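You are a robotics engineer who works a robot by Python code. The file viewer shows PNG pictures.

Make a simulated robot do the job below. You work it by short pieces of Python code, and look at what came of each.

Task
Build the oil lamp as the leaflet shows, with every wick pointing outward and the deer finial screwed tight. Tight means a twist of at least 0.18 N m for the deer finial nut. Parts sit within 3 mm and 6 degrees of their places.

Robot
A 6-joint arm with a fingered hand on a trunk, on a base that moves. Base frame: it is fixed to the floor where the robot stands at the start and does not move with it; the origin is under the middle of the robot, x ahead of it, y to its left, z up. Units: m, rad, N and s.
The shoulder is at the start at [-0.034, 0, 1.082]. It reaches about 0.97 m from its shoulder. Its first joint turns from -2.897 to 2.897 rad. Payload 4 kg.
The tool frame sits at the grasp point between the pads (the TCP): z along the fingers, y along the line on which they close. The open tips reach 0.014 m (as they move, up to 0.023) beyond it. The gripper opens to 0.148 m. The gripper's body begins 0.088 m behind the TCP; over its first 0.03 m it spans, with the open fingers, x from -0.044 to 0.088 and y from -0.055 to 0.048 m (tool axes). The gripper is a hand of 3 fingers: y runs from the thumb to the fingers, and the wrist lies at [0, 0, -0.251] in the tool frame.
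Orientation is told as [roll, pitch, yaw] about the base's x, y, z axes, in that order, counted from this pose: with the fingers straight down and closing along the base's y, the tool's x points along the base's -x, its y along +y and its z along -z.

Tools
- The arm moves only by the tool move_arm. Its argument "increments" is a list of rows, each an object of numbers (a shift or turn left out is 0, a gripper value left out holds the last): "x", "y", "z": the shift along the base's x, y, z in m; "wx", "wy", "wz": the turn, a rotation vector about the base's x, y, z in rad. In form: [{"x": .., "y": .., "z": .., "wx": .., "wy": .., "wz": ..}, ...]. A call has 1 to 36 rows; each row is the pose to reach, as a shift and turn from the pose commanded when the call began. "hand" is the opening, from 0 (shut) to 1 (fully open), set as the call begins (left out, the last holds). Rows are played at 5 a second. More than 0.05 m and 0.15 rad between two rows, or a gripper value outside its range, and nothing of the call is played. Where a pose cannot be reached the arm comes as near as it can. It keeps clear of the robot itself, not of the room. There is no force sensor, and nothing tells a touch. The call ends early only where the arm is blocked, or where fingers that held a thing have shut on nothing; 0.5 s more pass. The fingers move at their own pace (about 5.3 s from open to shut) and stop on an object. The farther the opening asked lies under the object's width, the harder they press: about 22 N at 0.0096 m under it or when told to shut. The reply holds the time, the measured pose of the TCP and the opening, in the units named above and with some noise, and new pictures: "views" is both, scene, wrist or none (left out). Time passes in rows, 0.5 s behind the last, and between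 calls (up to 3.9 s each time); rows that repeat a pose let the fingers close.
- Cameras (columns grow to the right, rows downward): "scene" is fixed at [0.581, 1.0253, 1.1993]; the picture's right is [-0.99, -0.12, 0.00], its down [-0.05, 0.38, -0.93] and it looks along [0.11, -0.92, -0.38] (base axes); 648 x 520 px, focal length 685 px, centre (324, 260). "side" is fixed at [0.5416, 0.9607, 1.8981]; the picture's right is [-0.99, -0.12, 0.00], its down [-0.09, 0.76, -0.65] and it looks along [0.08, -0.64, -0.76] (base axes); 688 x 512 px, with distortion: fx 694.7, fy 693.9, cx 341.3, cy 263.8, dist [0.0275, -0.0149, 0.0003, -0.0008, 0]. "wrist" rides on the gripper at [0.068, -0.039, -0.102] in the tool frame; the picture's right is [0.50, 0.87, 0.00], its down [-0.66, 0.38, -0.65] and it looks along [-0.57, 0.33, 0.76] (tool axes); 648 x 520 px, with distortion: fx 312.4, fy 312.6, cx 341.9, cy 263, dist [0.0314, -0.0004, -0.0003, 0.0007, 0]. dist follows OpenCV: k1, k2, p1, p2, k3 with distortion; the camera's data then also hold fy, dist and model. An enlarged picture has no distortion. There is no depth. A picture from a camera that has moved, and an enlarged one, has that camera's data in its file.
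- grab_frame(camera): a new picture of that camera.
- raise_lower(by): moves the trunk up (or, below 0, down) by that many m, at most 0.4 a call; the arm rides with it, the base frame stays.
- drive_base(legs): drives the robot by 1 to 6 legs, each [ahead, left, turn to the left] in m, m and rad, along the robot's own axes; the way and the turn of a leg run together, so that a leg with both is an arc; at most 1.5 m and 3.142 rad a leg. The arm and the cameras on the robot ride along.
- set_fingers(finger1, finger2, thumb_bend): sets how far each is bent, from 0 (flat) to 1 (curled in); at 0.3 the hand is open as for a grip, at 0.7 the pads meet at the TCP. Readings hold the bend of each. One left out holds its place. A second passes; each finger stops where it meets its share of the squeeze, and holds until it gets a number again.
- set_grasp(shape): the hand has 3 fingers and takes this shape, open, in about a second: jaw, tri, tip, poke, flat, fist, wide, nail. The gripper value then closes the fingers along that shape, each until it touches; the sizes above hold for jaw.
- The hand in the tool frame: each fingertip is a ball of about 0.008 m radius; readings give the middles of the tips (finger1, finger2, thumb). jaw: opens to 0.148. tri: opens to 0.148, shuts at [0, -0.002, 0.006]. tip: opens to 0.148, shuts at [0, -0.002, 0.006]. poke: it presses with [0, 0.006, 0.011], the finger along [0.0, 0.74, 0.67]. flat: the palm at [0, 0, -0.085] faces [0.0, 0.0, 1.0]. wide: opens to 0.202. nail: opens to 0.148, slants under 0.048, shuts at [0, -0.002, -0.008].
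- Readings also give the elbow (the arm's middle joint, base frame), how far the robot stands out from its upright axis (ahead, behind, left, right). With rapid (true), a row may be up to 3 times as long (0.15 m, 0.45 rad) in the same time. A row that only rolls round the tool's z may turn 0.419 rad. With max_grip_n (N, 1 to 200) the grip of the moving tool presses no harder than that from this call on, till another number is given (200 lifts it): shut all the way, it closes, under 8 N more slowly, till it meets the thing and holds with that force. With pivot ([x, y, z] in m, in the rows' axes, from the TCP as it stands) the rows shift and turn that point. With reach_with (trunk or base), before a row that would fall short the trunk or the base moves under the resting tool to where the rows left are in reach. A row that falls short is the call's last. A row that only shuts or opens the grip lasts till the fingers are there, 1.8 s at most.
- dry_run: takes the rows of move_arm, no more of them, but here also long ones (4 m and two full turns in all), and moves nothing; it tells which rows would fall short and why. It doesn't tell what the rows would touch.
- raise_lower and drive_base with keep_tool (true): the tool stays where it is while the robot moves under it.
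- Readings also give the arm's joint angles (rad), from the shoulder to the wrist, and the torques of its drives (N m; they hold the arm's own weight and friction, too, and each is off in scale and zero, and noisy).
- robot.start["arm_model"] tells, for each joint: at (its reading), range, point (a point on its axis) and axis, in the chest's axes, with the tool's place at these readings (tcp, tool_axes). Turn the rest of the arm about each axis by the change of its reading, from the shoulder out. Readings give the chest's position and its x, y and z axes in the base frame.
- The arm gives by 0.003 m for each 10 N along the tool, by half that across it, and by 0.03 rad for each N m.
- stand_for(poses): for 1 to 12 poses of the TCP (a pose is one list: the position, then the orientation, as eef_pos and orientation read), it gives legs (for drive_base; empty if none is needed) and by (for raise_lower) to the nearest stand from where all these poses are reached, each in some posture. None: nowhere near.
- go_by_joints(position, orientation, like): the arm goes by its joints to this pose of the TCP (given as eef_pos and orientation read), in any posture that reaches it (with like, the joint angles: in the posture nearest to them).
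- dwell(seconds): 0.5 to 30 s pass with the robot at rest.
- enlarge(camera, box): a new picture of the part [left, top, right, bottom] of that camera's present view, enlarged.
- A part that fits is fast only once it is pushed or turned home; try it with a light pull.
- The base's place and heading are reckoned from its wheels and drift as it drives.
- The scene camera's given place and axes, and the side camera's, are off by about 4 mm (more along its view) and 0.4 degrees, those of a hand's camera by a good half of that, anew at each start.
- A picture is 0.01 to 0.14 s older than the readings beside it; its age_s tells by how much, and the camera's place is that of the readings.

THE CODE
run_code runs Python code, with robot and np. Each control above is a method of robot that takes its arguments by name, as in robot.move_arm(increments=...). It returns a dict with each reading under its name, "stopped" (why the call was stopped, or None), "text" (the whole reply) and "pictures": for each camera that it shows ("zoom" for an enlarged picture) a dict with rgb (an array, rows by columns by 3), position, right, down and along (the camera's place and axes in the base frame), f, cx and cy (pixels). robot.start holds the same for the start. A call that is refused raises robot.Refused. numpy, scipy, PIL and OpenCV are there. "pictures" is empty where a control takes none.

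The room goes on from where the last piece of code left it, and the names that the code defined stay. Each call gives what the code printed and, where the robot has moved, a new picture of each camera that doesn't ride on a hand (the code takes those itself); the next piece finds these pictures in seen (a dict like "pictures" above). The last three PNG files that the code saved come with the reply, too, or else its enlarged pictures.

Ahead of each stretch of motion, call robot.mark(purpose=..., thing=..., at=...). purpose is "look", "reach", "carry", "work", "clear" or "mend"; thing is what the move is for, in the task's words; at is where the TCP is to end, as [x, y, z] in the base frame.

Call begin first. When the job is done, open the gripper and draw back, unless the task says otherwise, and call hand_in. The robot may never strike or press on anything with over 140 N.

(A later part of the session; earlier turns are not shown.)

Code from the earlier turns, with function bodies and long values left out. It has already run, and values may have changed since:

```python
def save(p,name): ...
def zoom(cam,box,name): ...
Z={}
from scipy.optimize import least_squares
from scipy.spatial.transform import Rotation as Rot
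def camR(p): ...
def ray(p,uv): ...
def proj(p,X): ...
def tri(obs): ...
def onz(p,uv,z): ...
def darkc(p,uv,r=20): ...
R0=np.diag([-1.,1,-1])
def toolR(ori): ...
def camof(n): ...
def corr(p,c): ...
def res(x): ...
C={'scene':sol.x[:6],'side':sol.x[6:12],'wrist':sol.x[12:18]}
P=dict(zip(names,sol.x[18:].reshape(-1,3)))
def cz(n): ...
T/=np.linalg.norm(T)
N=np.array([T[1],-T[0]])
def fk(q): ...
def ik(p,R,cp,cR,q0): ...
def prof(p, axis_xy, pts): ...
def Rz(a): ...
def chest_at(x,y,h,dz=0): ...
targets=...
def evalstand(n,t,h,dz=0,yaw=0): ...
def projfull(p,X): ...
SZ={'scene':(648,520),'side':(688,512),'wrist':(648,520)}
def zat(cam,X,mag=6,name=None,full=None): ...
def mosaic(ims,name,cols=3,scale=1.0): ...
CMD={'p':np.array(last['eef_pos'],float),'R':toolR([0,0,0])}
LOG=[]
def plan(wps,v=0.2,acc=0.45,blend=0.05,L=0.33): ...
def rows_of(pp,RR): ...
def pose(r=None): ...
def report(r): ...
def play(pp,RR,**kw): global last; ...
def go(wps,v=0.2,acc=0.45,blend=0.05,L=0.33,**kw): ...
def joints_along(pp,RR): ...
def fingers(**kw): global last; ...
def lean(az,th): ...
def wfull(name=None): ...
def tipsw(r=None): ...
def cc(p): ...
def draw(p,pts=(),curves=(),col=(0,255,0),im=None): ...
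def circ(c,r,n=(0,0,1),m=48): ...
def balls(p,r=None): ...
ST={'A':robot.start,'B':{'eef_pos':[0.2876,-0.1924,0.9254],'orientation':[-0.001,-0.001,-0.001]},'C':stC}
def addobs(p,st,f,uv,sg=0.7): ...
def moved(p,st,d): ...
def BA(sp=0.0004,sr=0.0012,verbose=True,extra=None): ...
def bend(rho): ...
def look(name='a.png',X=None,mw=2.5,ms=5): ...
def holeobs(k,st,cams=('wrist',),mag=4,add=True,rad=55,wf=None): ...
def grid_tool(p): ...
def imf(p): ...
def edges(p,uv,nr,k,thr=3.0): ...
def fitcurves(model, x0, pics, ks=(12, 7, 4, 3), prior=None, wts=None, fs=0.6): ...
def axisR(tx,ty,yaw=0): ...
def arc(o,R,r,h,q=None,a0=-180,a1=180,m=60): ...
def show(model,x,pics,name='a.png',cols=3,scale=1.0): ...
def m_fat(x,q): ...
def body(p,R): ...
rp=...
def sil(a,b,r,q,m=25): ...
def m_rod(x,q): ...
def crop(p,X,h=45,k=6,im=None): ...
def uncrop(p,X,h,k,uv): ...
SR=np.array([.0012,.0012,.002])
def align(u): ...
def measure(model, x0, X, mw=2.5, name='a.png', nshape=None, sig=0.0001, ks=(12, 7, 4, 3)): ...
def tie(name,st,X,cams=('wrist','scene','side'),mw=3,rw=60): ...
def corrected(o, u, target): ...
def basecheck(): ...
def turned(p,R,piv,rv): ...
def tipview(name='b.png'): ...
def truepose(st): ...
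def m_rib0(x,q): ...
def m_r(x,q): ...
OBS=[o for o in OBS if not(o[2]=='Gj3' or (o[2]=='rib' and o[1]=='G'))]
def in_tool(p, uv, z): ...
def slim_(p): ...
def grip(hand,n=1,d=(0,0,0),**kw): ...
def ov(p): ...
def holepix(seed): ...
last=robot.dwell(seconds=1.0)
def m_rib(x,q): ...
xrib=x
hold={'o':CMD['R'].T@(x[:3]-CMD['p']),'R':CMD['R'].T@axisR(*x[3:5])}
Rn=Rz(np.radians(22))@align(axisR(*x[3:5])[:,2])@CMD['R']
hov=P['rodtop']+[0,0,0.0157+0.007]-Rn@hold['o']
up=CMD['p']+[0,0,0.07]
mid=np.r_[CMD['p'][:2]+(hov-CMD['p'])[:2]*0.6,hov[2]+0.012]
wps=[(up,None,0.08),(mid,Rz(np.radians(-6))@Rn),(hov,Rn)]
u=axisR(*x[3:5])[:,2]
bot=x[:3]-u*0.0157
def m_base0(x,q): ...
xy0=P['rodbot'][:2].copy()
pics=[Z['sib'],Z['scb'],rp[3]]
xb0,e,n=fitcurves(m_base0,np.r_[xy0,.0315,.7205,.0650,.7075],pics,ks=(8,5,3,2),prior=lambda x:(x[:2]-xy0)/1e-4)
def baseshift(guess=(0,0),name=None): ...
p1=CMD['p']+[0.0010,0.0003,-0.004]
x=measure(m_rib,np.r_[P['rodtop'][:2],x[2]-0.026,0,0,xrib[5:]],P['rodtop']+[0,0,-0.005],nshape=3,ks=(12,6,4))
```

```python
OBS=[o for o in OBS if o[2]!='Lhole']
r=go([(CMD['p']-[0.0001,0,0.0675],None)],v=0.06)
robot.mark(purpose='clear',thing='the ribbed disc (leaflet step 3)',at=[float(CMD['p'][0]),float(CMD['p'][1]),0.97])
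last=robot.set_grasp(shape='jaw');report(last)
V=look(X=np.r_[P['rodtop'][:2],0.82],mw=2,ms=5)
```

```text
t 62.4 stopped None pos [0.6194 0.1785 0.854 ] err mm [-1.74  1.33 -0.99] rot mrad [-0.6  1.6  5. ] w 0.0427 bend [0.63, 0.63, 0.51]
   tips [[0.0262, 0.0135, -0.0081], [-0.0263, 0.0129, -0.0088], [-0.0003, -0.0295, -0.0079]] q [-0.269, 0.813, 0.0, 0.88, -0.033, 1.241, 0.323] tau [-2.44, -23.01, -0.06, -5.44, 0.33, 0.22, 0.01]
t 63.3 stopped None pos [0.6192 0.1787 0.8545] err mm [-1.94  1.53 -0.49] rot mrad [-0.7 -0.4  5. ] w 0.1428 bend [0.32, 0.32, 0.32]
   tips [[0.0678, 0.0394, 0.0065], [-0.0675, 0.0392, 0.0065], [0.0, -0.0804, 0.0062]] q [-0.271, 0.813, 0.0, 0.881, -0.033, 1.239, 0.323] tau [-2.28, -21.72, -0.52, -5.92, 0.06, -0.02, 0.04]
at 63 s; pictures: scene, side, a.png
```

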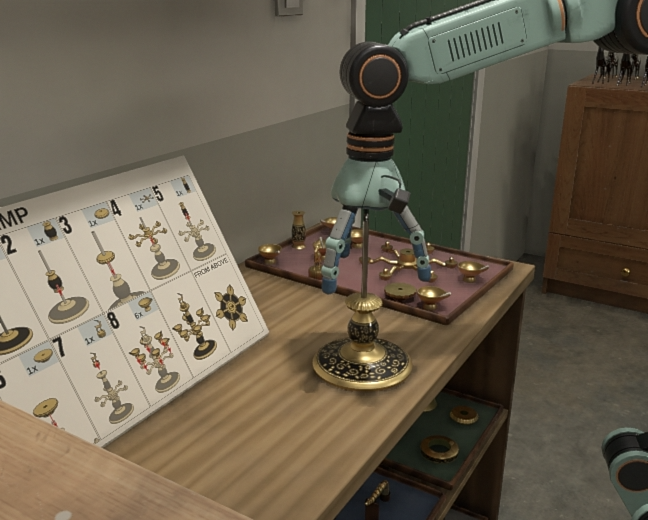

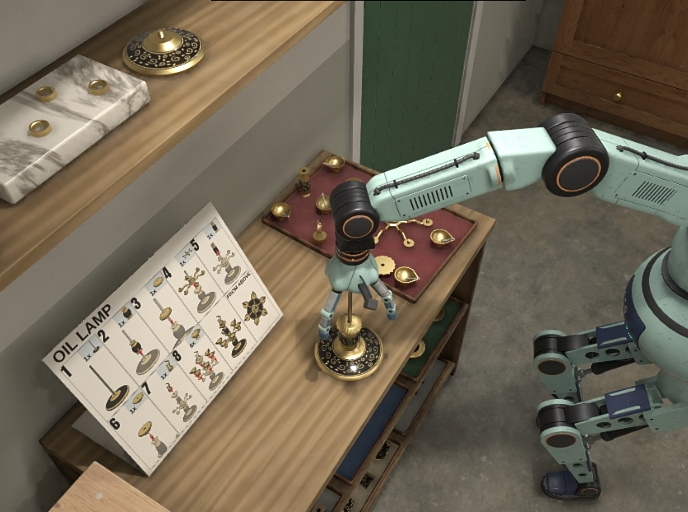

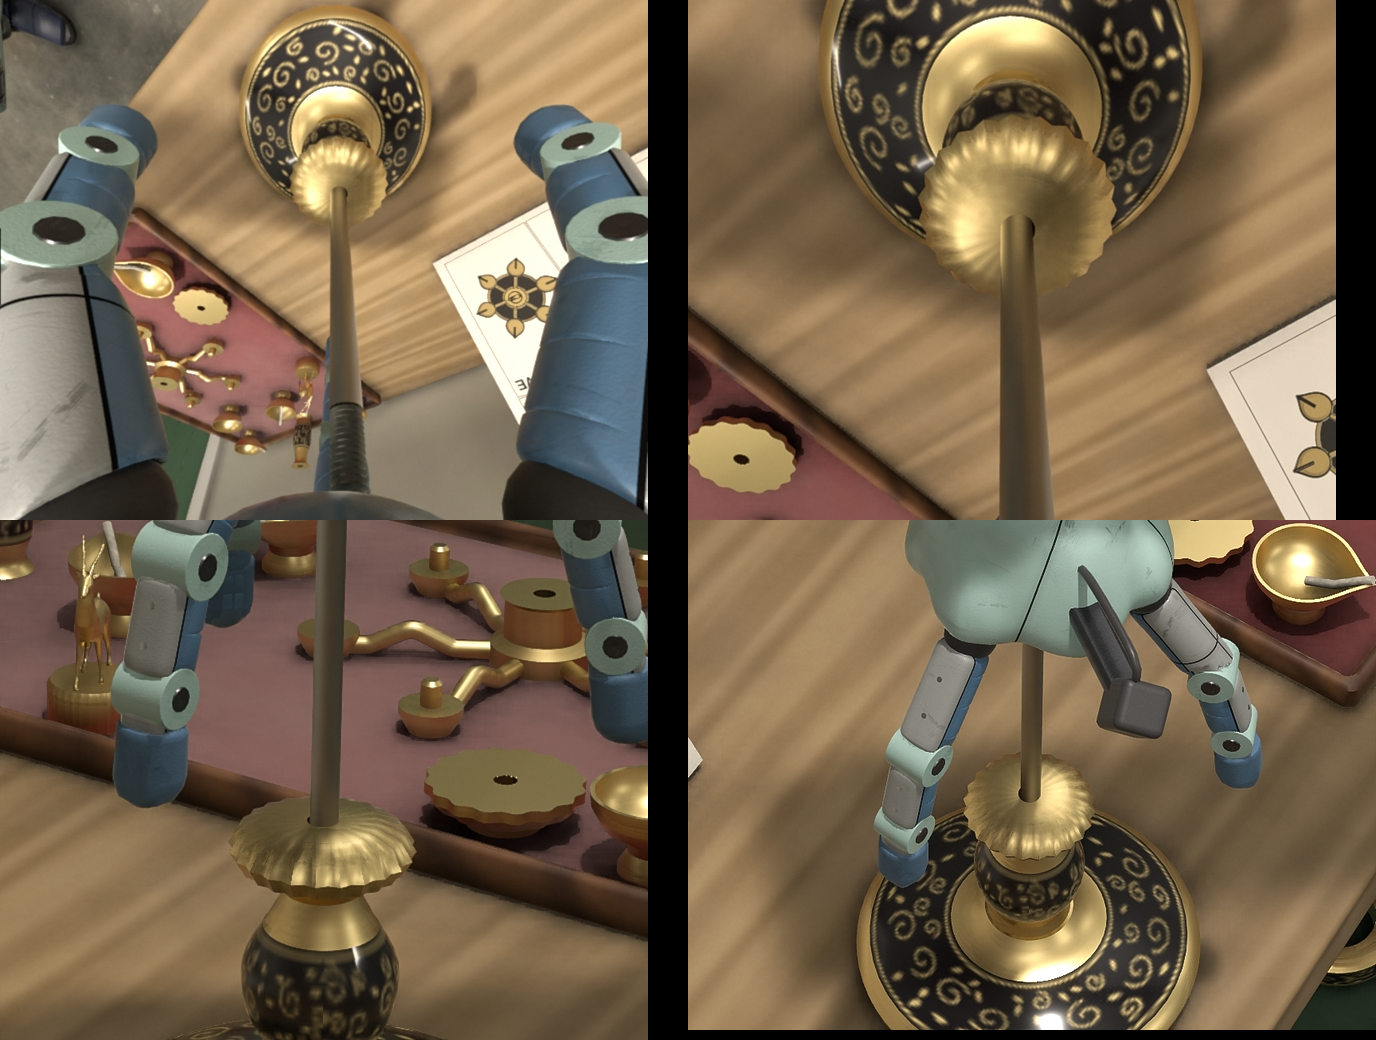

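```python
bs=baseshift()
Rs=lean(-10,0)
robot.mark(purpose='reach',thing='the six-armed spider (leaflet step 4)',at=[float(P['spider'][0]),float(P['spider'][1]),0.735])
wps=[(np.r_[CMD['p'][:2],0.985],lean(-3,0),0.15),(np.r_[P['spider'][:2]+[0.02,0.12],0.95],Rs),(np.r_[P['spider'][:2],0.83],Rs)]
r=go(wps,v=0.22,blend=[0.03,0.08],hand=0.34)
th=-0.4336;goal=0.175*N+0.19*T
Vm=np.array([[np.sin(th)/th,-(1-np.cos(th))/th],[(1-np.cos(th))/th,np.sin(th)/th]]);leg=np.linalg.solve(Vm,goal);print(goal,leg)
ST['M']=last;wf=wfull('b.png')
for k in('spider','plate','slim'): holeobs(k,'M',wf=wf,add=False)
```

```text
base shift mm [-0.02 -0.03] 0.31 328
t 66.9 stopped None pos [ 0.5555 -0.1929  0.8306] err mm [-1.46  1.92  0.6 ] rot mrad [ 5.6 -3.  -0.7] w 0.0495 bend [0.57, 0.56, 0.57]
   tips [[0.0283, 0.0157, 0.0062], [-0.0288, 0.0173, 0.0061], [0.0007, -0.0343, 0.0061]] q [0.33, 0.668, 0.0, 1.243, 0.077, 1.045, -0.188] tau [-0.06, -20.46, -0.13, -5.08, -0.09, -0.03, 0.05]
[0.2386 0.0989] [0.2134 0.1491]
spider wrist [323.1 258.1] [-5.6  7.4] (56, 54)
code8:26: RuntimeWarning: Mean of empty slice.
  lo=g[v-1:v+2,u-1:u+2].mean(); hi=np.median(sub[sub>lo+25])

Python died in this piece (out of memory, or a crash in a library). The names are as they were before it; the robot is as its last call left it.
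at 67 s; pictures: scene, side, b.png
```

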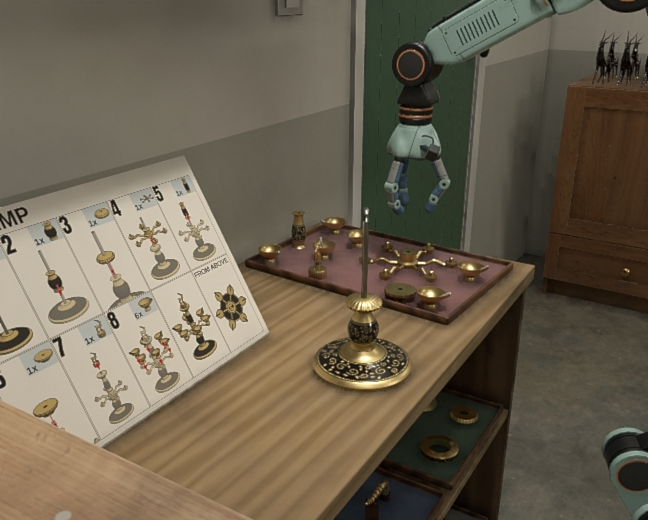

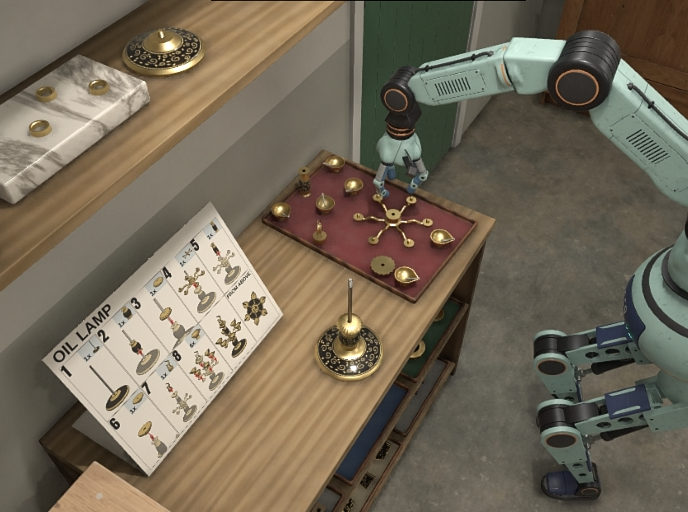

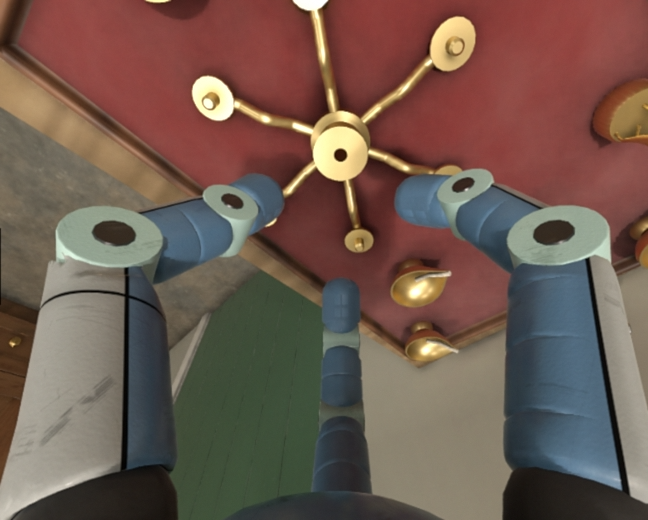

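```python
Rs=lean(-10,0);CMD['p']=np.r_[P['spider'][:2],0.83];CMD['R']=Rs
_darkc=darkc
def darkc(p,uv,r=20):
    H,W=np.asarray(p['rgb']).shape[:2]
    if not(5<uv[0]<W-5 and 5<uv[1]<H-5): raise ValueError('outside picture %s'%(uv,))
    return _darkc(p,uv,r)
ST['M']={'eef_pos':[0.5555,-0.1929,0.8306],'orientation':list(Rot.from_matrix(Rot.from_rotvec([.0056,-.003,-.0007]).as_matrix()@Rs@R0).as_euler('xyz'))}
wfM=wfull();picsM={k:zat('wrist',P[k],5,full=wfM) for k in('spider','p1','p2','p4')}
th=-0.4336;goal=0.175*N+0.19*T
Vm=np.array([[np.sin(th)/th,-(1-np.cos(th))/th],[(1-np.cos(th))/th,np.sin(th)/th]]);leg=np.linalg.solve(Vm,goal);print(goal,leg)
mosaic([draw(picsM[k],[P[k]]) for k in picsM],'b.png',2)
```

```text
[0.2386 0.0989] [0.2134 0.1491]
at 67 s; pictures: b.png
```

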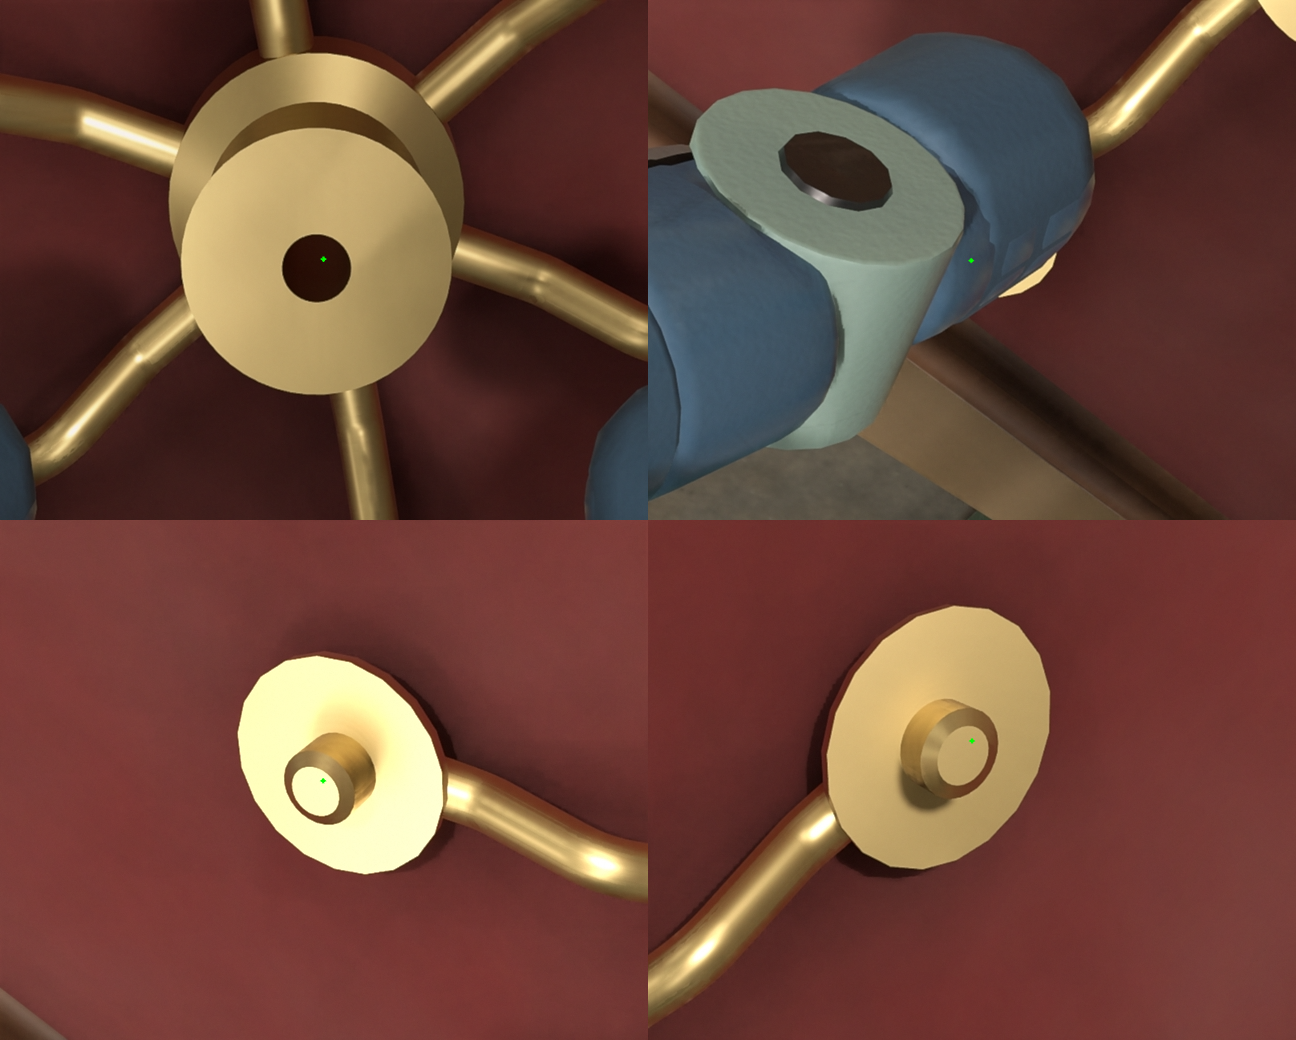

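```python
robot.mark(purpose='reach',thing='the six-armed spider (leaflet step 4)',at=[float(P['spider'][0]),float(P['spider'][1]),0.735])
last=robot.drive_base(legs=[[float(leg[0]),float(leg[1]),th]],keep_tool=True);print(last['text']);report(last)
wf=wfull('b.png')
```

```text
time_s: 74.4
eef_pos: [0.5578, -0.1944, 0.8304]
orientation: [0.002, 0.001, -1.746]
gripper_width: 0.0495
shape: jaw
bend: [0.57, 0.56, 0.57]
fingertips: [[0.0283, 0.0157, 0.0062], [-0.0288, 0.0173, 0.0061], [0.0007, -0.0343, 0.0061]]
joint angles: [0.298, 0.379, 0.0, 1.798, 0.084, 0.777, -0.518]
joint torques: [-0.33, -15.7, -0.14, -4.66, -0.05, 0.16, 0.02]
elbow: [0.3456, -0.0247, 1.3013]
trunk travel left (down, up): [-0.154, 0.163]
robot x, y, heading: [0.1859, 0.089, -0.337]
stands out: [0.501, 0.315, 0.356, 0.26]
chest position: [0.1208, 0.1083, 1.0118]
chest axes: [[0.9245, -0.3279, -0.1945], [0.3343, 0.9425, 0.0], [0.1833, -0.065, 0.9809]]
stopped in leg 1: the robot was blocked (the scanner: something stands in the base's way); the commanded pose is now the measured one
t 74.4 stopped stopped in leg 1: the robot was blocked (the scanner: something stands in the base's way); the commanded pose is now the measured one pos [ 0.5578 -0.1944  0.8304] err mm [0.84 0.42 0.4 ] rot mrad [ 0.6 -2.1 -0.7] w 0.0495 bend [0.57, 0.56, 0.57]
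   tips [[0.0283, 0.0157, 0.0062], [-0.0288, 0.0173, 0.0061], [0.0007, -0.0343, 0.0061]] q [0.298, 0.379, 0.0, 1.798, 0.084, 0.777, -0.518] tau [-0.33, -15.7, -0.14, -4.66, -0.05, 0.16, 0.02]
at 74 s; pictures: scene, side, b.png
```

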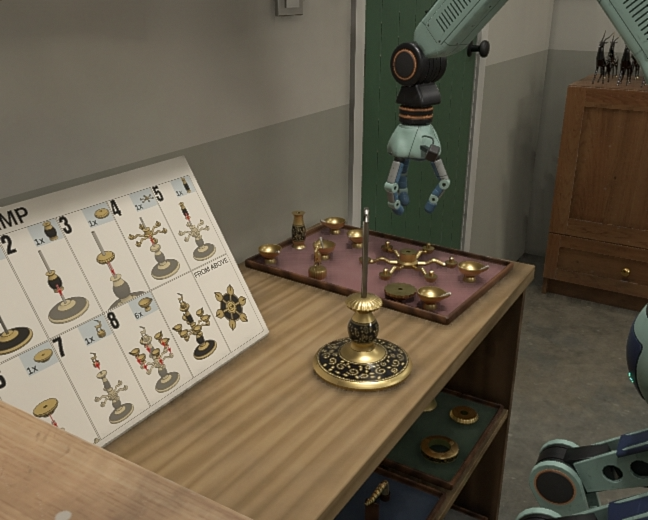

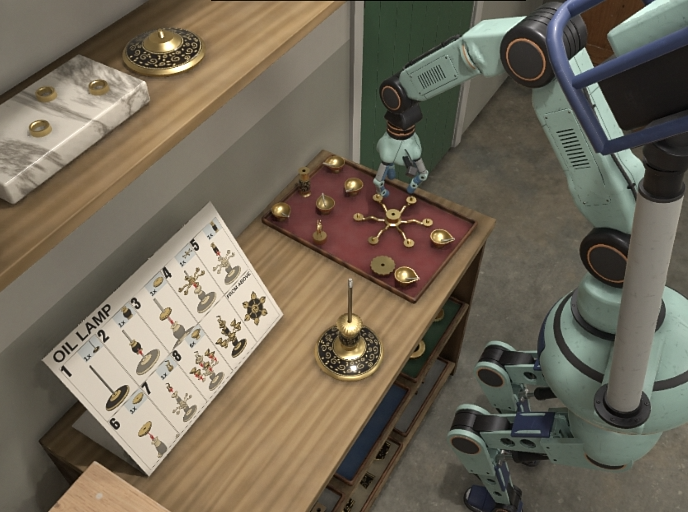

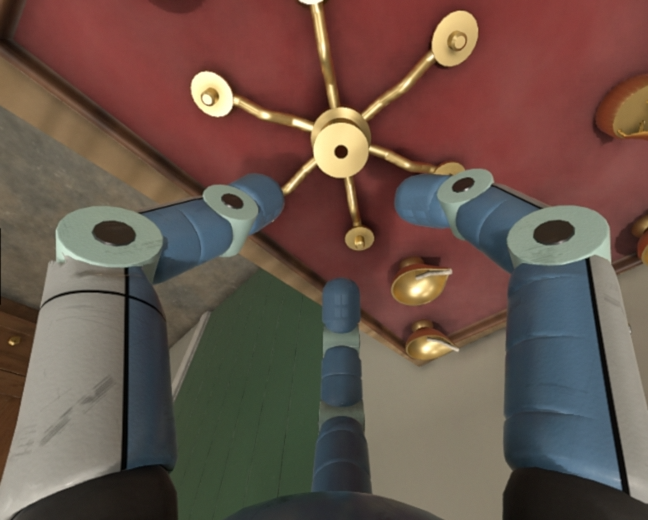

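```python
CMD['p'],CMD['R']=pose()
for k,uv in (('spider',(316.5,268)),('p2',(315.5,271)),('p4',(315.5,235.5))): addobs(picsM[k],'M',k,uv,1.0)
ctr=np.array([0.185,0.085]);print(N@ctr,T@ctr)
def ik2(p,R,cp,cR):
    pc=cR.T@(np.array(p)-cp);q1=-np.arctan2(pc[1],pc[0]);best=None
    for q7 in (-2,0,2):
        q,e=ik(p,R,cp,cR,[q1,0.7,0,1.4,0.2*np.sin(q1),0.8,q7]);q[6]=(q[6]+np.pi)%(2*np.pi)-np.pi
        sc=e+(q[3]<0.15)*1e-3+(abs(q[4])>1.6)*1e-3
        if best is None or sc<best[0]: best=(sc,q,e)
    return best[1:]
for h in (0.7,1.14):
    cp,cR=chest_at(*(ctr-0.004*N),h);sh=cp+cR@[0.03,0,0];print(h,sh)
    for k,p in targets.items():
        q,e=ik2(p,lean(-25,0),cp,cR);print('  %-7s'%k,np.round(q,2),round(e,4),round(np.linalg.norm(np.array(p)+[0,0,.251]-sh),3))
```

```text
0.13217527565771967 0.1548537907343757
0.7 [0.1524 0.0616 1.0059]
  fat     [ 1.47  0.51  0.    2.3   0.58  0.36 -0.89] 0.0 0.363
  rib     [ 1.06  0.47  0.    2.34  0.63  0.29 -0.52] 0.0 0.352
  rib+    [ 1.11  0.18  0.    2.32  0.33  0.58 -0.24] 0.0 0.359
  spider  [ 1.26  0.65  0.    1.9   0.36  0.56 -0.43] 0.0 0.481
  slim    [ 1.2   1.22  0.    0.59  0.19  1.26 -0.11] 0.0 0.712
  plate   [ 0.95  0.55  0.    2.07  0.39  0.44 -0.16] 0.0 0.434
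  deer    [ 1.01  0.84  0.    1.41  0.23  0.8  -0.02] 0.0 0.598
  A       [ 1.29  0.47  0.    2.33  0.59  0.34 -0.71] 0.0 0.355
  B       [ 0.9   0.43  0.    2.26  0.45  0.36 -0.18] 0.0 0.376
  C       [1.05 1.22 0.   0.57 0.18 1.26 0.04] 0.0 0.713
  F       [ 1.35  1.23  0.    0.67  0.2   1.21 -0.28] 0.0 0.705
  rodlo   [0.47 0.48 0.   1.9  0.16 0.6  0.55] 0.0 0.482
  rodmid  [0.48 0.32 0.   1.86 0.13 0.79 0.57] 0.0 0.492
  rodhi   [0.52 0.13 0.   1.67 0.1  1.17 0.59] 0.0 0.541
1.14 [0.1658 0.0517 1.0059]
  fat     [ 1.91  0.58  0.    2.36  0.61  0.33 -0.92] 0.0 0.347
  rib     [ 1.48  0.53  0.    2.39  0.77  0.28 -0.65] 0.0 0.336
  rib+    [ 1.54  0.23  0.    2.37  0.37  0.56 -0.28] 0.0 0.343
  spider  [ 1.69  0.71  0.    1.96  0.39  0.53 -0.46] 0.0 0.465
  slim    [ 1.62  1.21  0.    0.78  0.21  1.17 -0.13] 0.0 0.695
  plate   [ 1.37  0.6   0.    2.12  0.49  0.42 -0.24] 0.0 0.418
  deer    [ 1.43  0.89  0.    1.48  0.28  0.76 -0.06] 0.0 0.582
  A       [ 1.72  0.53  0.    2.38  0.66  0.32 -0.78] 0.0 0.338
  B       [ 1.32  0.48  0.    2.31  0.58  0.35 -0.28] 0.0 0.361
  C       [1.48 1.21 0.   0.76 0.21 1.16 0.01] 0.0 0.697
  F       [ 1.78  1.23  0.    0.84  0.21  1.12 -0.3 ] 0.0 0.689
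  rodlo   [0.88 0.51 0.   1.93 0.27 0.59 0.47] 0.0 0.472
  rodmid  [0.91 0.35 0.   1.9  0.22 0.78 0.52] 0.0 0.481
  rodhi   [0.96 0.16 0.   1.71 0.17 1.17 0.55] 0.0 0.532
at 74 s; pictures: none, as the robot has not moved
```

```python
th=1.48;goal=Rz(0.343)[:2,:2]@(-0.005*N)
Vm=np.array([[np.sin(th)/th,-(1-np.cos(th))/th],[(1-np.cos(th))/th,np.sin(th)/th]]);leg=np.linalg.solve(Vm,goal);print(leg)
last=robot.drive_base(legs=[[float(leg[0]),float(leg[1]),th]],keep_tool=True);print(last['text']);report(last)
wf=wfull('b.png')
```

```text
[-0.0037  0.0041]
time_s: 86.6
eef_pos: [0.5609, -0.1901, 0.8306]
orientation: [0.002, 0.005, -1.731]
gripper_width: 0.0495
shape: jaw
bend: [0.57, 0.56, 0.57]
fingertips: [[0.0283, 0.0157, 0.0062], [-0.0288, 0.0173, 0.0061], [0.0007, -0.0343, 0.0061]]
joint angles: [1.733, 0.52, 0.0, 1.936, 0.295, 0.74, -0.649]
joint torques: [1.68, -13.43, -0.23, -4.33, -0.12, 0.15, 0.04]
elbow: [0.3714, -0.0096, 1.3116]
trunk travel left (down, up): [-0.154, 0.163]
robot x, y, heading: [0.1816, 0.088, 1.155]
stands out: [0.26, 0.315, 0.355, 0.519]
chest position: [0.1514, 0.0284, 1.0111]
chest axes: [[0.4003, 0.8955, -0.1945], [-0.9129, 0.4081, 0.0], [0.0794, 0.1776, 0.9809]]
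t 86.6 stopped None pos [ 0.5609 -0.1901  0.8306] err mm [3.1 4.3 0.2] rot mrad [ 3.9 -0.7 15. ] w 0.0495 bend [0.57, 0.56, 0.57]
   tips [[0.0283, 0.0157, 0.0062], [-0.0288, 0.0173, 0.0061], [0.0007, -0.0343, 0.0061]] q [1.733, 0.52, 0.0, 1.936, 0.295, 0.74, -0.649] tau [1.68, -13.43, -0.23, -4.33, -0.12, 0.15, 0.04]
at 87 s; pictures: scene, side, b.png
```

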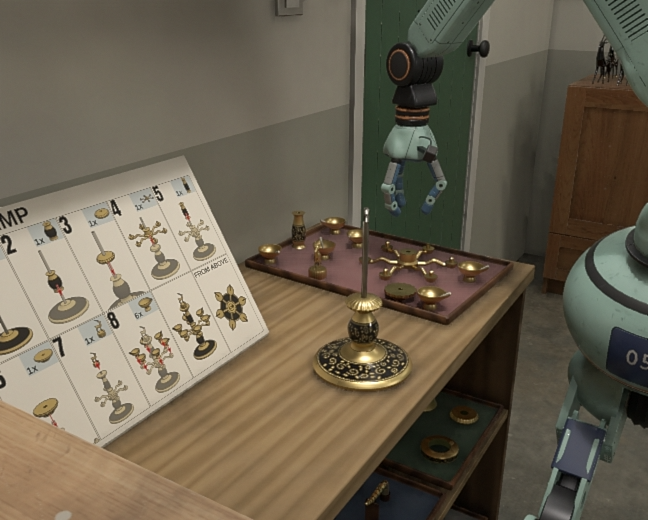

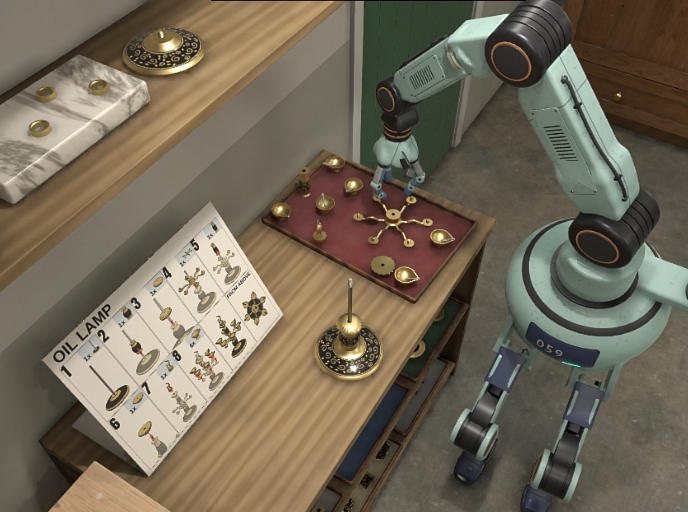

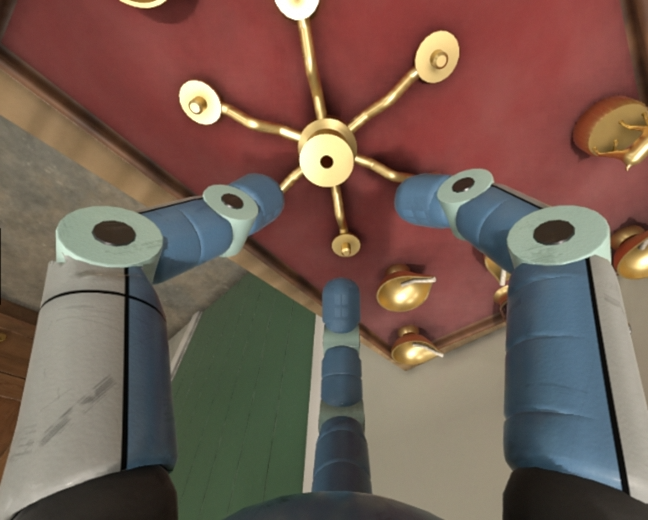

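```python
D=BA(sp=0.0008,sr=SR,verbose=False);print(C,D['M'],P['rodtop'],P['spider'])
seeds={'spider':(326,161),'p0':(345,252),'p2':(196,107),'p4':(440,61),'p3':(296,2)}
def zpix(cam,uv,mag):
    W,H=SZ[cam];w,h=W/mag,H/mag;l=min(max(uv[0]-w/2,0),W-w);t=min(max(uv[1]-h/2,0),H-h)
    p=robot.enlarge(camera=cam,box=[int(round(l)),int(round(t)),int(round(l+w)),int(round(t+h))])['pictures']['zoom'];p['cam']=cam;return p
ST['N']=last
def fpose(d): return np.r_[np.concatenate([projfull(moved(cc(wf),'N',d),P[k])-uv for k,uv in seeds.items() if k!='p3']),d[2]/.001,d[3:5]/.0015]
dN=least_squares(fpose,np.zeros(6),x_scale=1e-3).x;print(dN)
pn=[zpix('wrist',seeds[k],5) for k in('spider','p0','p2','p4')]
for p in pn: p['_q']=moved(cc(p),'N',dN)
def m_marks(x,q):
    o=np.array(ST['N']['eef_pos']);Rd=Rot.from_rotvec(x[3:6]).as_matrix()
    cu=[circ(P['spider'],x[6]),circ(P['spider'],x[7])]+[circ(P[k],x[8],m=30) for k in('p0','p2','p4')]
    return [(c-o-x[:3])@Rd+o for c in cu]
xm,e,n=fitcurves(m_marks,np.r_[np.zeros(6),.0043,.017,.0026],pn,ks=(7,4,3),prior=lambda x:np.r_[(x[2]+dN[2])/.001,(x[3:5]+dN[3:5])/.0012]*3);print(xm,e,n)
dN2=dN+xm[:6];print(dN2);show(m_marks,xm,pn,'a.png',2)
```

```text
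{'scene': array([ 0.0043, -0.0019, -0.0058,  0.0072,  0.0048,  0.0001]), 'side': array([-0.0027,  0.0008,  0.0002,  0.0036,  0.0007, -0.0001]), 'wrist': array([ 0.0005, -0.    ,  0.0054,  0.0009, -0.0012,  0.0038])} [ 0.0003  0.001  -0.0006  0.0002 -0.0001  0.0002] [0.6196 0.1774 0.9352] [ 0.5568 -0.1949  0.7347]
[0.0038 0.0046 0.0007 0.     0.0001 0.013 ]
[-0.0002 -0.0005 -0.0015  0.0032  0.     -0.0024  0.0043  0.017   0.0026] 0.09147370506741935 189
[ 0.0036  0.0041 -0.0008  0.0032  0.0001  0.0106]
at 87 s; pictures: a.png
```

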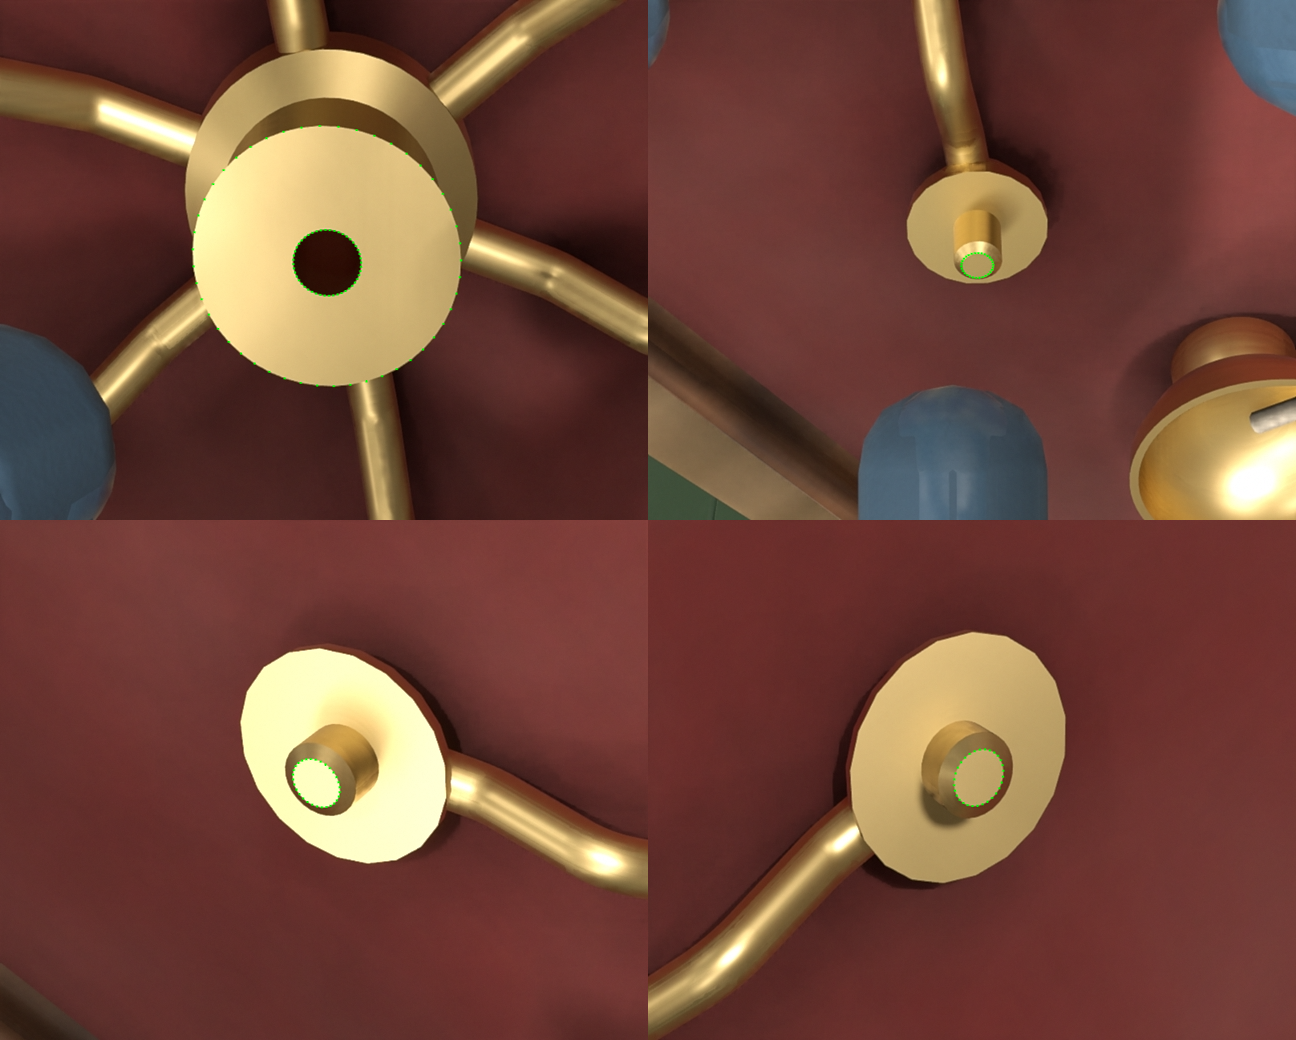

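```python
ODO={'R':Rz(0.0115)};o_=np.array(last['eef_pos']);ODO['t']=o_+[0.0036,0.0043,0]-ODO['R']@o_
def pose(r=None):
    r=r or last;p,R=np.array(r['eef_pos'],float),toolR(r['orientation'])
    return (ODO['R']@p+ODO['t'],ODO['R']@R) if r.get('time_s',0)>80 else (p,R)
def toO(p): return [float(v) for v in ODO['R'].T@(np.array(p,float)-ODO['t'])]
def cc(p):
    q=corr(p,C[p['cam']])
    if p.get('odo'):
        q['position']=ODO['R']@q['position']+ODO['t']
        for a in('right','down','along'): q[a]=ODO['R']@q[a]
    return q
def wfull(name=None):
    p=robot.grab_frame(camera='wrist')['pictures']['wrist'];p['cam']='wrist';p['odo']=True
    if name: save(p,name)
    return p
_zpix=zpix
def zpix(cam,uv,mag):
    p=_zpix(cam,uv,mag);p['odo']=cam=='wrist';return p
def zat(cam,X,mag=6,name=None,full=None):
    if full is None: full=wfull() if cam=='wrist' else dict(robot.start['pictures'][cam],cam=cam)
    p=zpix(cam,projfull(cc(full),X),mag)
    if name: save(p,name)
    return p
def rows_of(pp,RR):
    out=[]
    for p,R in zip(pp,RR):
        d=ODO['R'].T@(p-CMD['p']);w=ODO['R'].T@Rot.from_matrix(R@CMD['R'].T).as_rotvec()
        out.append(dict(zip(('x','y','z','wx','wy','wz'),map(float,np.r_[d,w]))))
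    return out
def mark(purpose,thing,at): robot.mark(purpose=purpose,thing=thing,at=toO(at))
CMD['p'],CMD['R']=pose()
Rs=lean(-10,0);gp=np.r_[P['spider'][:2],P['spider'][2]-0.0062+0.006]
mark('reach','the six-armed spider (leaflet step 4)',gp)
r=go([(gp+[0,0,0.022],Rs)],v=0.1,hand=0.32,max_grip_n=16)
def m_hub(x,q):
    o=x[:3];R=axisR(*x[3:5]);return [arc(o,R,x[5],0),arc(o,R,x[6],0,m=30)]
def wristfit(model,x0,X,mw=3,free=(0,1,2),ks=(25,14,7,4,3),name='b.png',prior=None):
    p=zat('wrist',X,mw);x0=np.array(x0,float);free=list(free)
    def m(y,q):
        x=x0.copy();x[free]=y;return model(x,q)
    y,e,n=fitcurves(m,x0[free],[p],ks=ks,prior=prior);x=x0.copy();x[free]=y
    if name: show(m,y,[p],name,1)
    o,R=pose();print('wristfit',x,round(e,2),n,'in tool mm',np.round(R.T@(x[:3]-o)*1e3,2));return x
x=wristfit(m_hub,np.r_[P['spider'],0,0,.017,.0043],P['spider']);print('true - cmd mm',(pose()[0]-(x[:3]-P['spider'])-CMD['p'])*1e3)
```

```text
t 88.1 stopped None pos [ 0.5566 -0.1941  0.7553] err mm [-0.24  0.81 -1.17] rot mrad [-3.8  1.7  1.8] w 0.0465 bend [0.57, 0.57, 0.58]
   tips [[0.0271, 0.0165, 0.0057], [-0.0273, 0.0157, 0.0064], [0.0005, -0.0317, 0.0054]] q [1.723, 0.665, 0.0, 1.967, 0.361, 0.567, -0.7] tau [1.71, -14.67, -0.44, -3.23, 0.07, 0.01, 0.04]
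wristfit [ 0.5583 -0.1929  0.7358  0.      0.      0.017   0.0043] 0.06 90 in tool mm [ 1.5   1.54 19.46]
true - cmd mm [-1.7399 -1.1422 -2.3374]
at 88 s; pictures: scene, side, b.png
```

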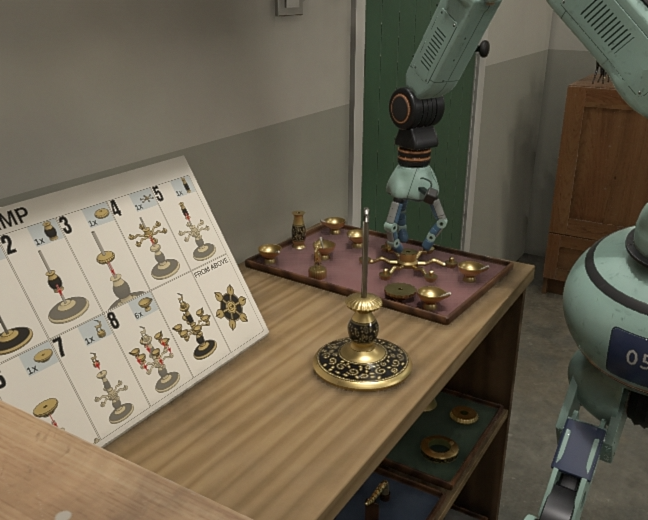

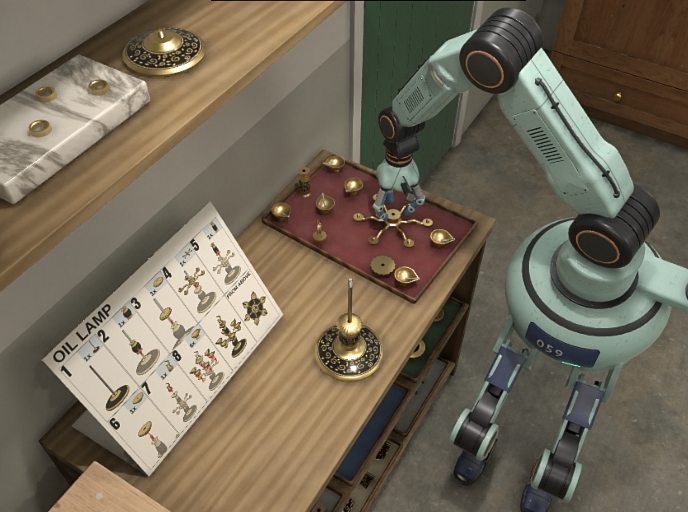

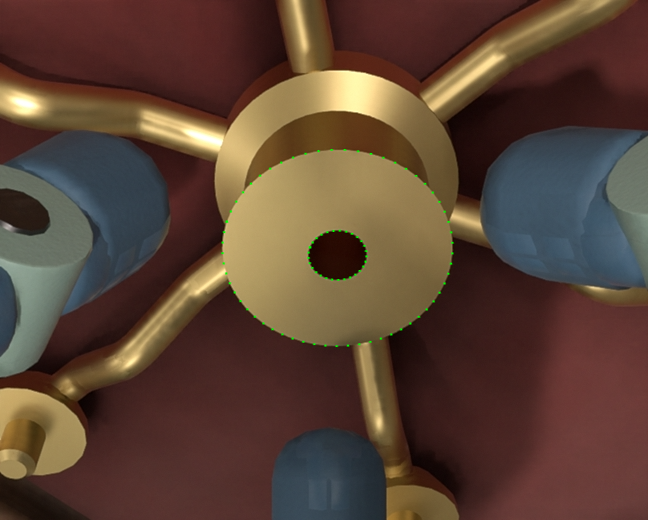

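```python
o,R=pose();d=(x[:3]-o)-R@[0,0,-0.0008]
r=go([(CMD['p']+d,None)],v=0.05)
x=wristfit(m_hub,np.r_[P['spider'],0,0,.017,.0043],P['spider'],name=None)
r=grip(0.0,1)
x=wristfit(m_hub,np.r_[P['spider'],0,0,.017,.0043],P['spider'],name=None,free=range(5))
V=look(mw=2.5,ms=6)
```

```text
t 89.2 stopped None pos [ 0.5601 -0.192   0.7368] err mm [1.5  1.81 0.59] rot mrad [-4.1 -0.3  1.8] w 0.0465 bend [0.57, 0.57, 0.58]
   tips [[0.0271, 0.0165, 0.0057], [-0.0273, 0.0157, 0.0064], [0.0005, -0.0317, 0.0054]] q [1.71, 0.71, 0.0, 1.96, 0.386, 0.529, -0.717] tau [2.01, -15.8, -0.39, -3.19, 0.02, 0.07, 0.02]
wristfit [ 0.5575 -0.1942  0.7341  0.      0.      0.017   0.0043] 0.09 90 in tool mm [-2.67 -2.11  2.72]
t 90.3 stopped None pos [ 0.5584 -0.1935  0.7365] err mm [-0.18  0.29  0.29] rot mrad [-3.8  1.7  1.8] w 0.028 bend [0.63, 0.62, 0.63]
   tips [[0.0185, 0.0119, 0.0061], [-0.0197, 0.0116, 0.006], [0.0005, -0.0211, 0.0057]] q [1.71, 0.709, 0.0, 1.962, 0.386, 0.529, -0.717] tau [1.65, -15.87, -0.24, -4.02, -0.12, -0.15, 0.04]
wristfit [ 0.559  -0.1955  0.7347  0.0019 -0.0006  0.017   0.0043] 0.09 86 in tool mm [-1.87  0.97  1.79]
at 90 s; pictures: scene, side, a.png
```

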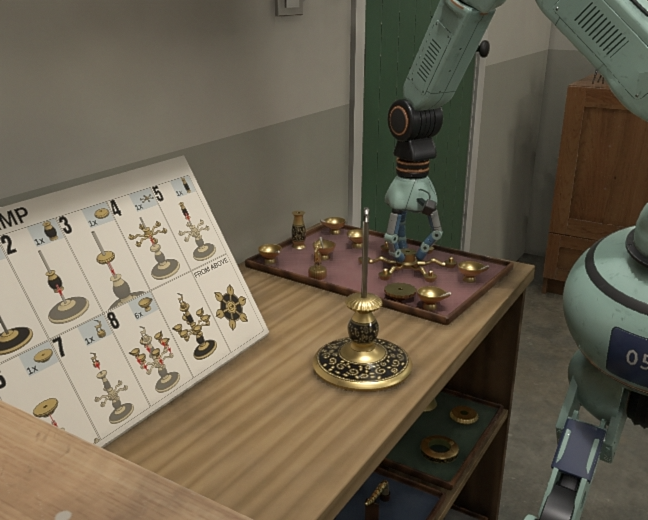

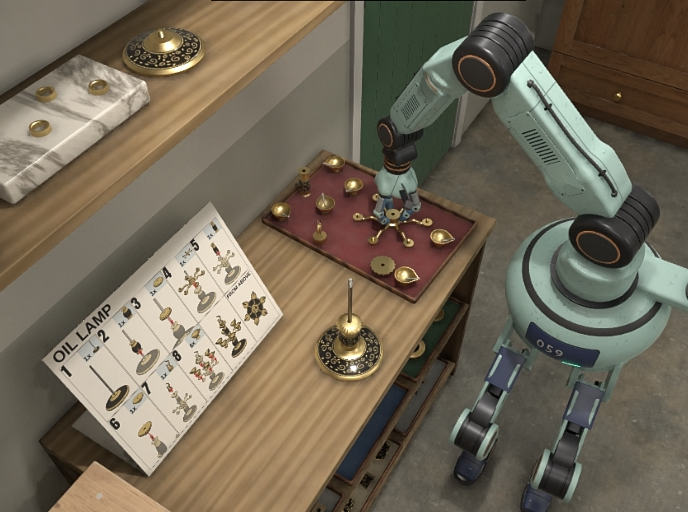

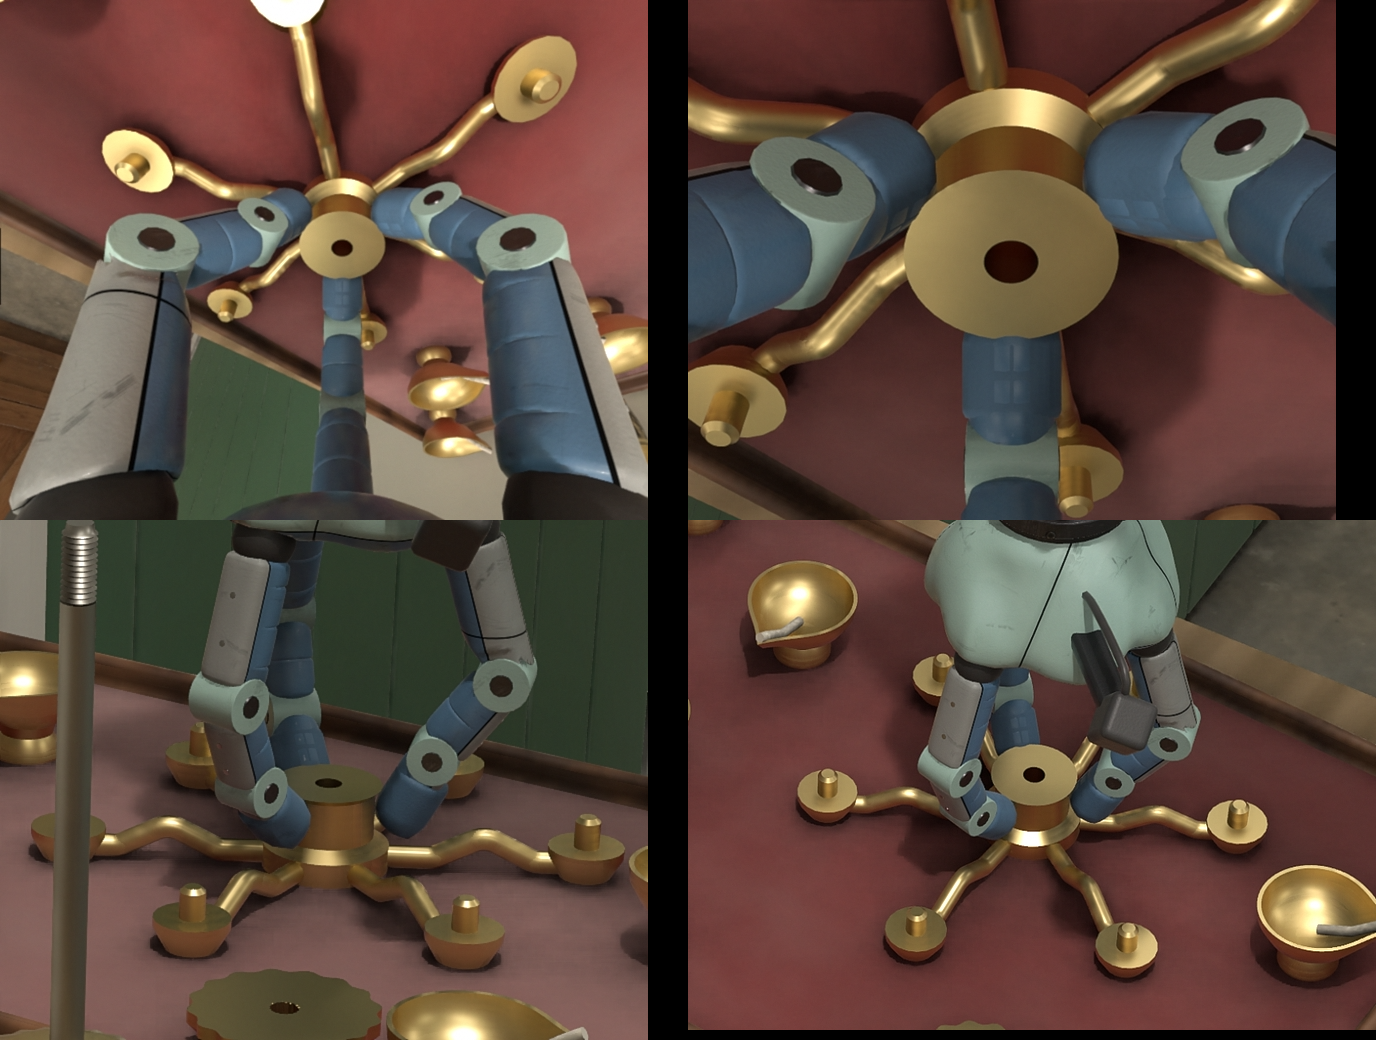

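```python
def fkpose(r):
    p,R=fk(np.array(r['joint angles']));cR=np.array(r['chest axes']).T;p=np.array(r['chest position'])+cR@p;R=cR@R
    return (ODO['R']@p+ODO['t'],ODO['R']@R) if r['time_s']>80 else (p,R)
mark('carry','the six-armed spider (leaflet step 4)',np.r_[P['rodtop'][:2],0.852])
r=go([(CMD['p']+[0,0,0.04],None)],v=0.06,acc=0.15)
for cp_,cR_,rr in LOG[-22:]:
    print(rr['time_s'],np.round((pose(rr)[0]-cp_)*1e3,1),np.round((fkpose(rr)[0]-cp_)*1e3,1),rr['chest position'],rr['robot x, y, heading'])
x=wristfit(m_hub,np.r_[x[:3]+[0,0,0.04],0,0,.017,.0043],x[:3]+[0,0,0.04],name=None,free=range(5))
V=look(mw=2.5,ms=5)
```

```text
t 91.8 stopped None pos [ 0.5586 -0.1938  0.7763] err mm [ 0.02 -0.01  0.09] rot mrad [-4.1 -0.3  1.8] w 0.0282 bend [0.63, 0.62, 0.63]
   tips [[0.0183, 0.011, 0.0063], [-0.0197, 0.0116, 0.006], [0.0005, -0.0211, 0.0057]] q [1.731, 0.625, 0.0, 1.962, 0.337, 0.613, -0.679] tau [1.75, -16.3, 0.19, -4.38, -0.11, 0.13, 0.08]
32.9 [-0.5  0.7 -1.1] [-0.4  0.7 -0.5] [-0.0684, 0.0004, 1.0109] [0.0029, 0.0029, 0.006]
33.9 [ 0.7  1.7 -1. ] [-1.1  1.6 -0.3] [-0.0686, 0.0004, 1.0109] [0.0029, 0.0029, 0.006]
34.8 [0.4 1.7 1.4] [-1.1  1.8  0.7] [-0.0688, 0.0005, 1.0108] [0.0029, 0.0029, 0.006]
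35.5 [ 1.2  1.2 -0.3] [-0.5  1.2  0.1] [-0.0686, 0.0004, 1.0108] [0.0029, 0.0029, 0.006]
36.4 [ 0.7  1.1 -0.5] [-0.4  1.5  0.2] [-0.0686, 0.0004, 1.0109] [0.0029, 0.0029, 0.006]
37.3 [1.7 1.3 0.1] [0.1 1.4 0.1] [-0.0685, 0.0004, 1.0109] [0.0029, 0.0029, 0.006]
38.2 [ 0.4  0.3 -0.8] [-0.5  1.2 -0.4] [-0.0684, 0.0004, 1.0109] [0.0029, 0.0029, 0.006]
41.3 [-0.3  2.  -1.5] [-1.3  1.7 -0.4] [-0.0684, 0.0003, 1.0109] [0.0029, 0.0029, 0.006]
42.8 [-0.4  1.   0.4] [-1.6  2.1  1.4] [-0.0687, 0.0004, 1.0109] [0.0029, 0.0029, 0.006]
43.9 [-0.4  0.4  0.1] [-1.5  1.3 -0.3] [-0.0685, 0.0004, 1.0109] [0.0029, 0.0029, 0.006]
45.1 [-0.9  1.5 -1.8] [-2.5  1.4 -1.7] [-0.0684, 0.0004, 1.0109] [0.0029, 0.0029, 0.006]
48.4 [-0.9  1.5 -1.9] [-1.5  1.3 -1.2] [-0.0684, 0.0004, 1.0109] [0.0029, 0.0029, 0.006]
50.5 [0.7 0.8 1.2] [-1.1  1.   0.5] [-0.0685, 0.0004, 1.0109] [0.0029, 0.0029, 0.006]
51.7 [0.6 0.9 0.6] [-1.1  1.   1.7] [-0.0686, 0.0004, 1.0108] [0.0029, 0.0029, 0.006]
53.0 [ 0.8 -0.2  0.3] [-0.8  1.  -0.4] [-0.0684, 0.0004, 1.0109] [0.0029, 0.0029, 0.006]
58.6 [-0.7 -0.5 -0.4] [-1.6  0.8 -0.2] [-0.0684, 0.0004, 1.0109] [0.0029, 0.0029, 0.006]
60.6 [-0.5 -0.8 -1.4] [-1.3 -0.9 -1.5] [-0.0686, -0.0001, 1.0097] [0.0029, 0.0029, 0.006]
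62.4 [-1.7  1.3 -1. ] [-2.4  0.6 -1.9] [-0.0685, -0.0001, 1.0097] [0.0029, 0.0029, 0.006]
88.1 [-0.2  0.8 -1.2] [-1.1  1.8  0. ] [0.1513, 0.0284, 1.0111] [0.1816, 0.0879, 1.155]
89.2 [1.5 1.8 0.6] [-0.2  1.6 -0. ] [0.1514, 0.0283, 1.0111] [0.1816, 0.0879, 1.155]
90.3 [-0.2  0.3  0.3] [-1.   2.1  0.1] [0.1513, 0.0284, 1.0111] [0.1816, 0.088, 1.155]
91.8 [ 0.  -0.   0.1] [-2.3  0.7  0.2] [0.1514, 0.0283, 1.0111] [0.1816, 0.088, 1.155]
wristfit [ 0.5584 -0.1954  0.7753 -0.0041 -0.005   0.017   0.0043] 0.14 83 in tool mm [-1.62  0.07  1.02]
at 92 s; pictures: scene, side, a.png
```

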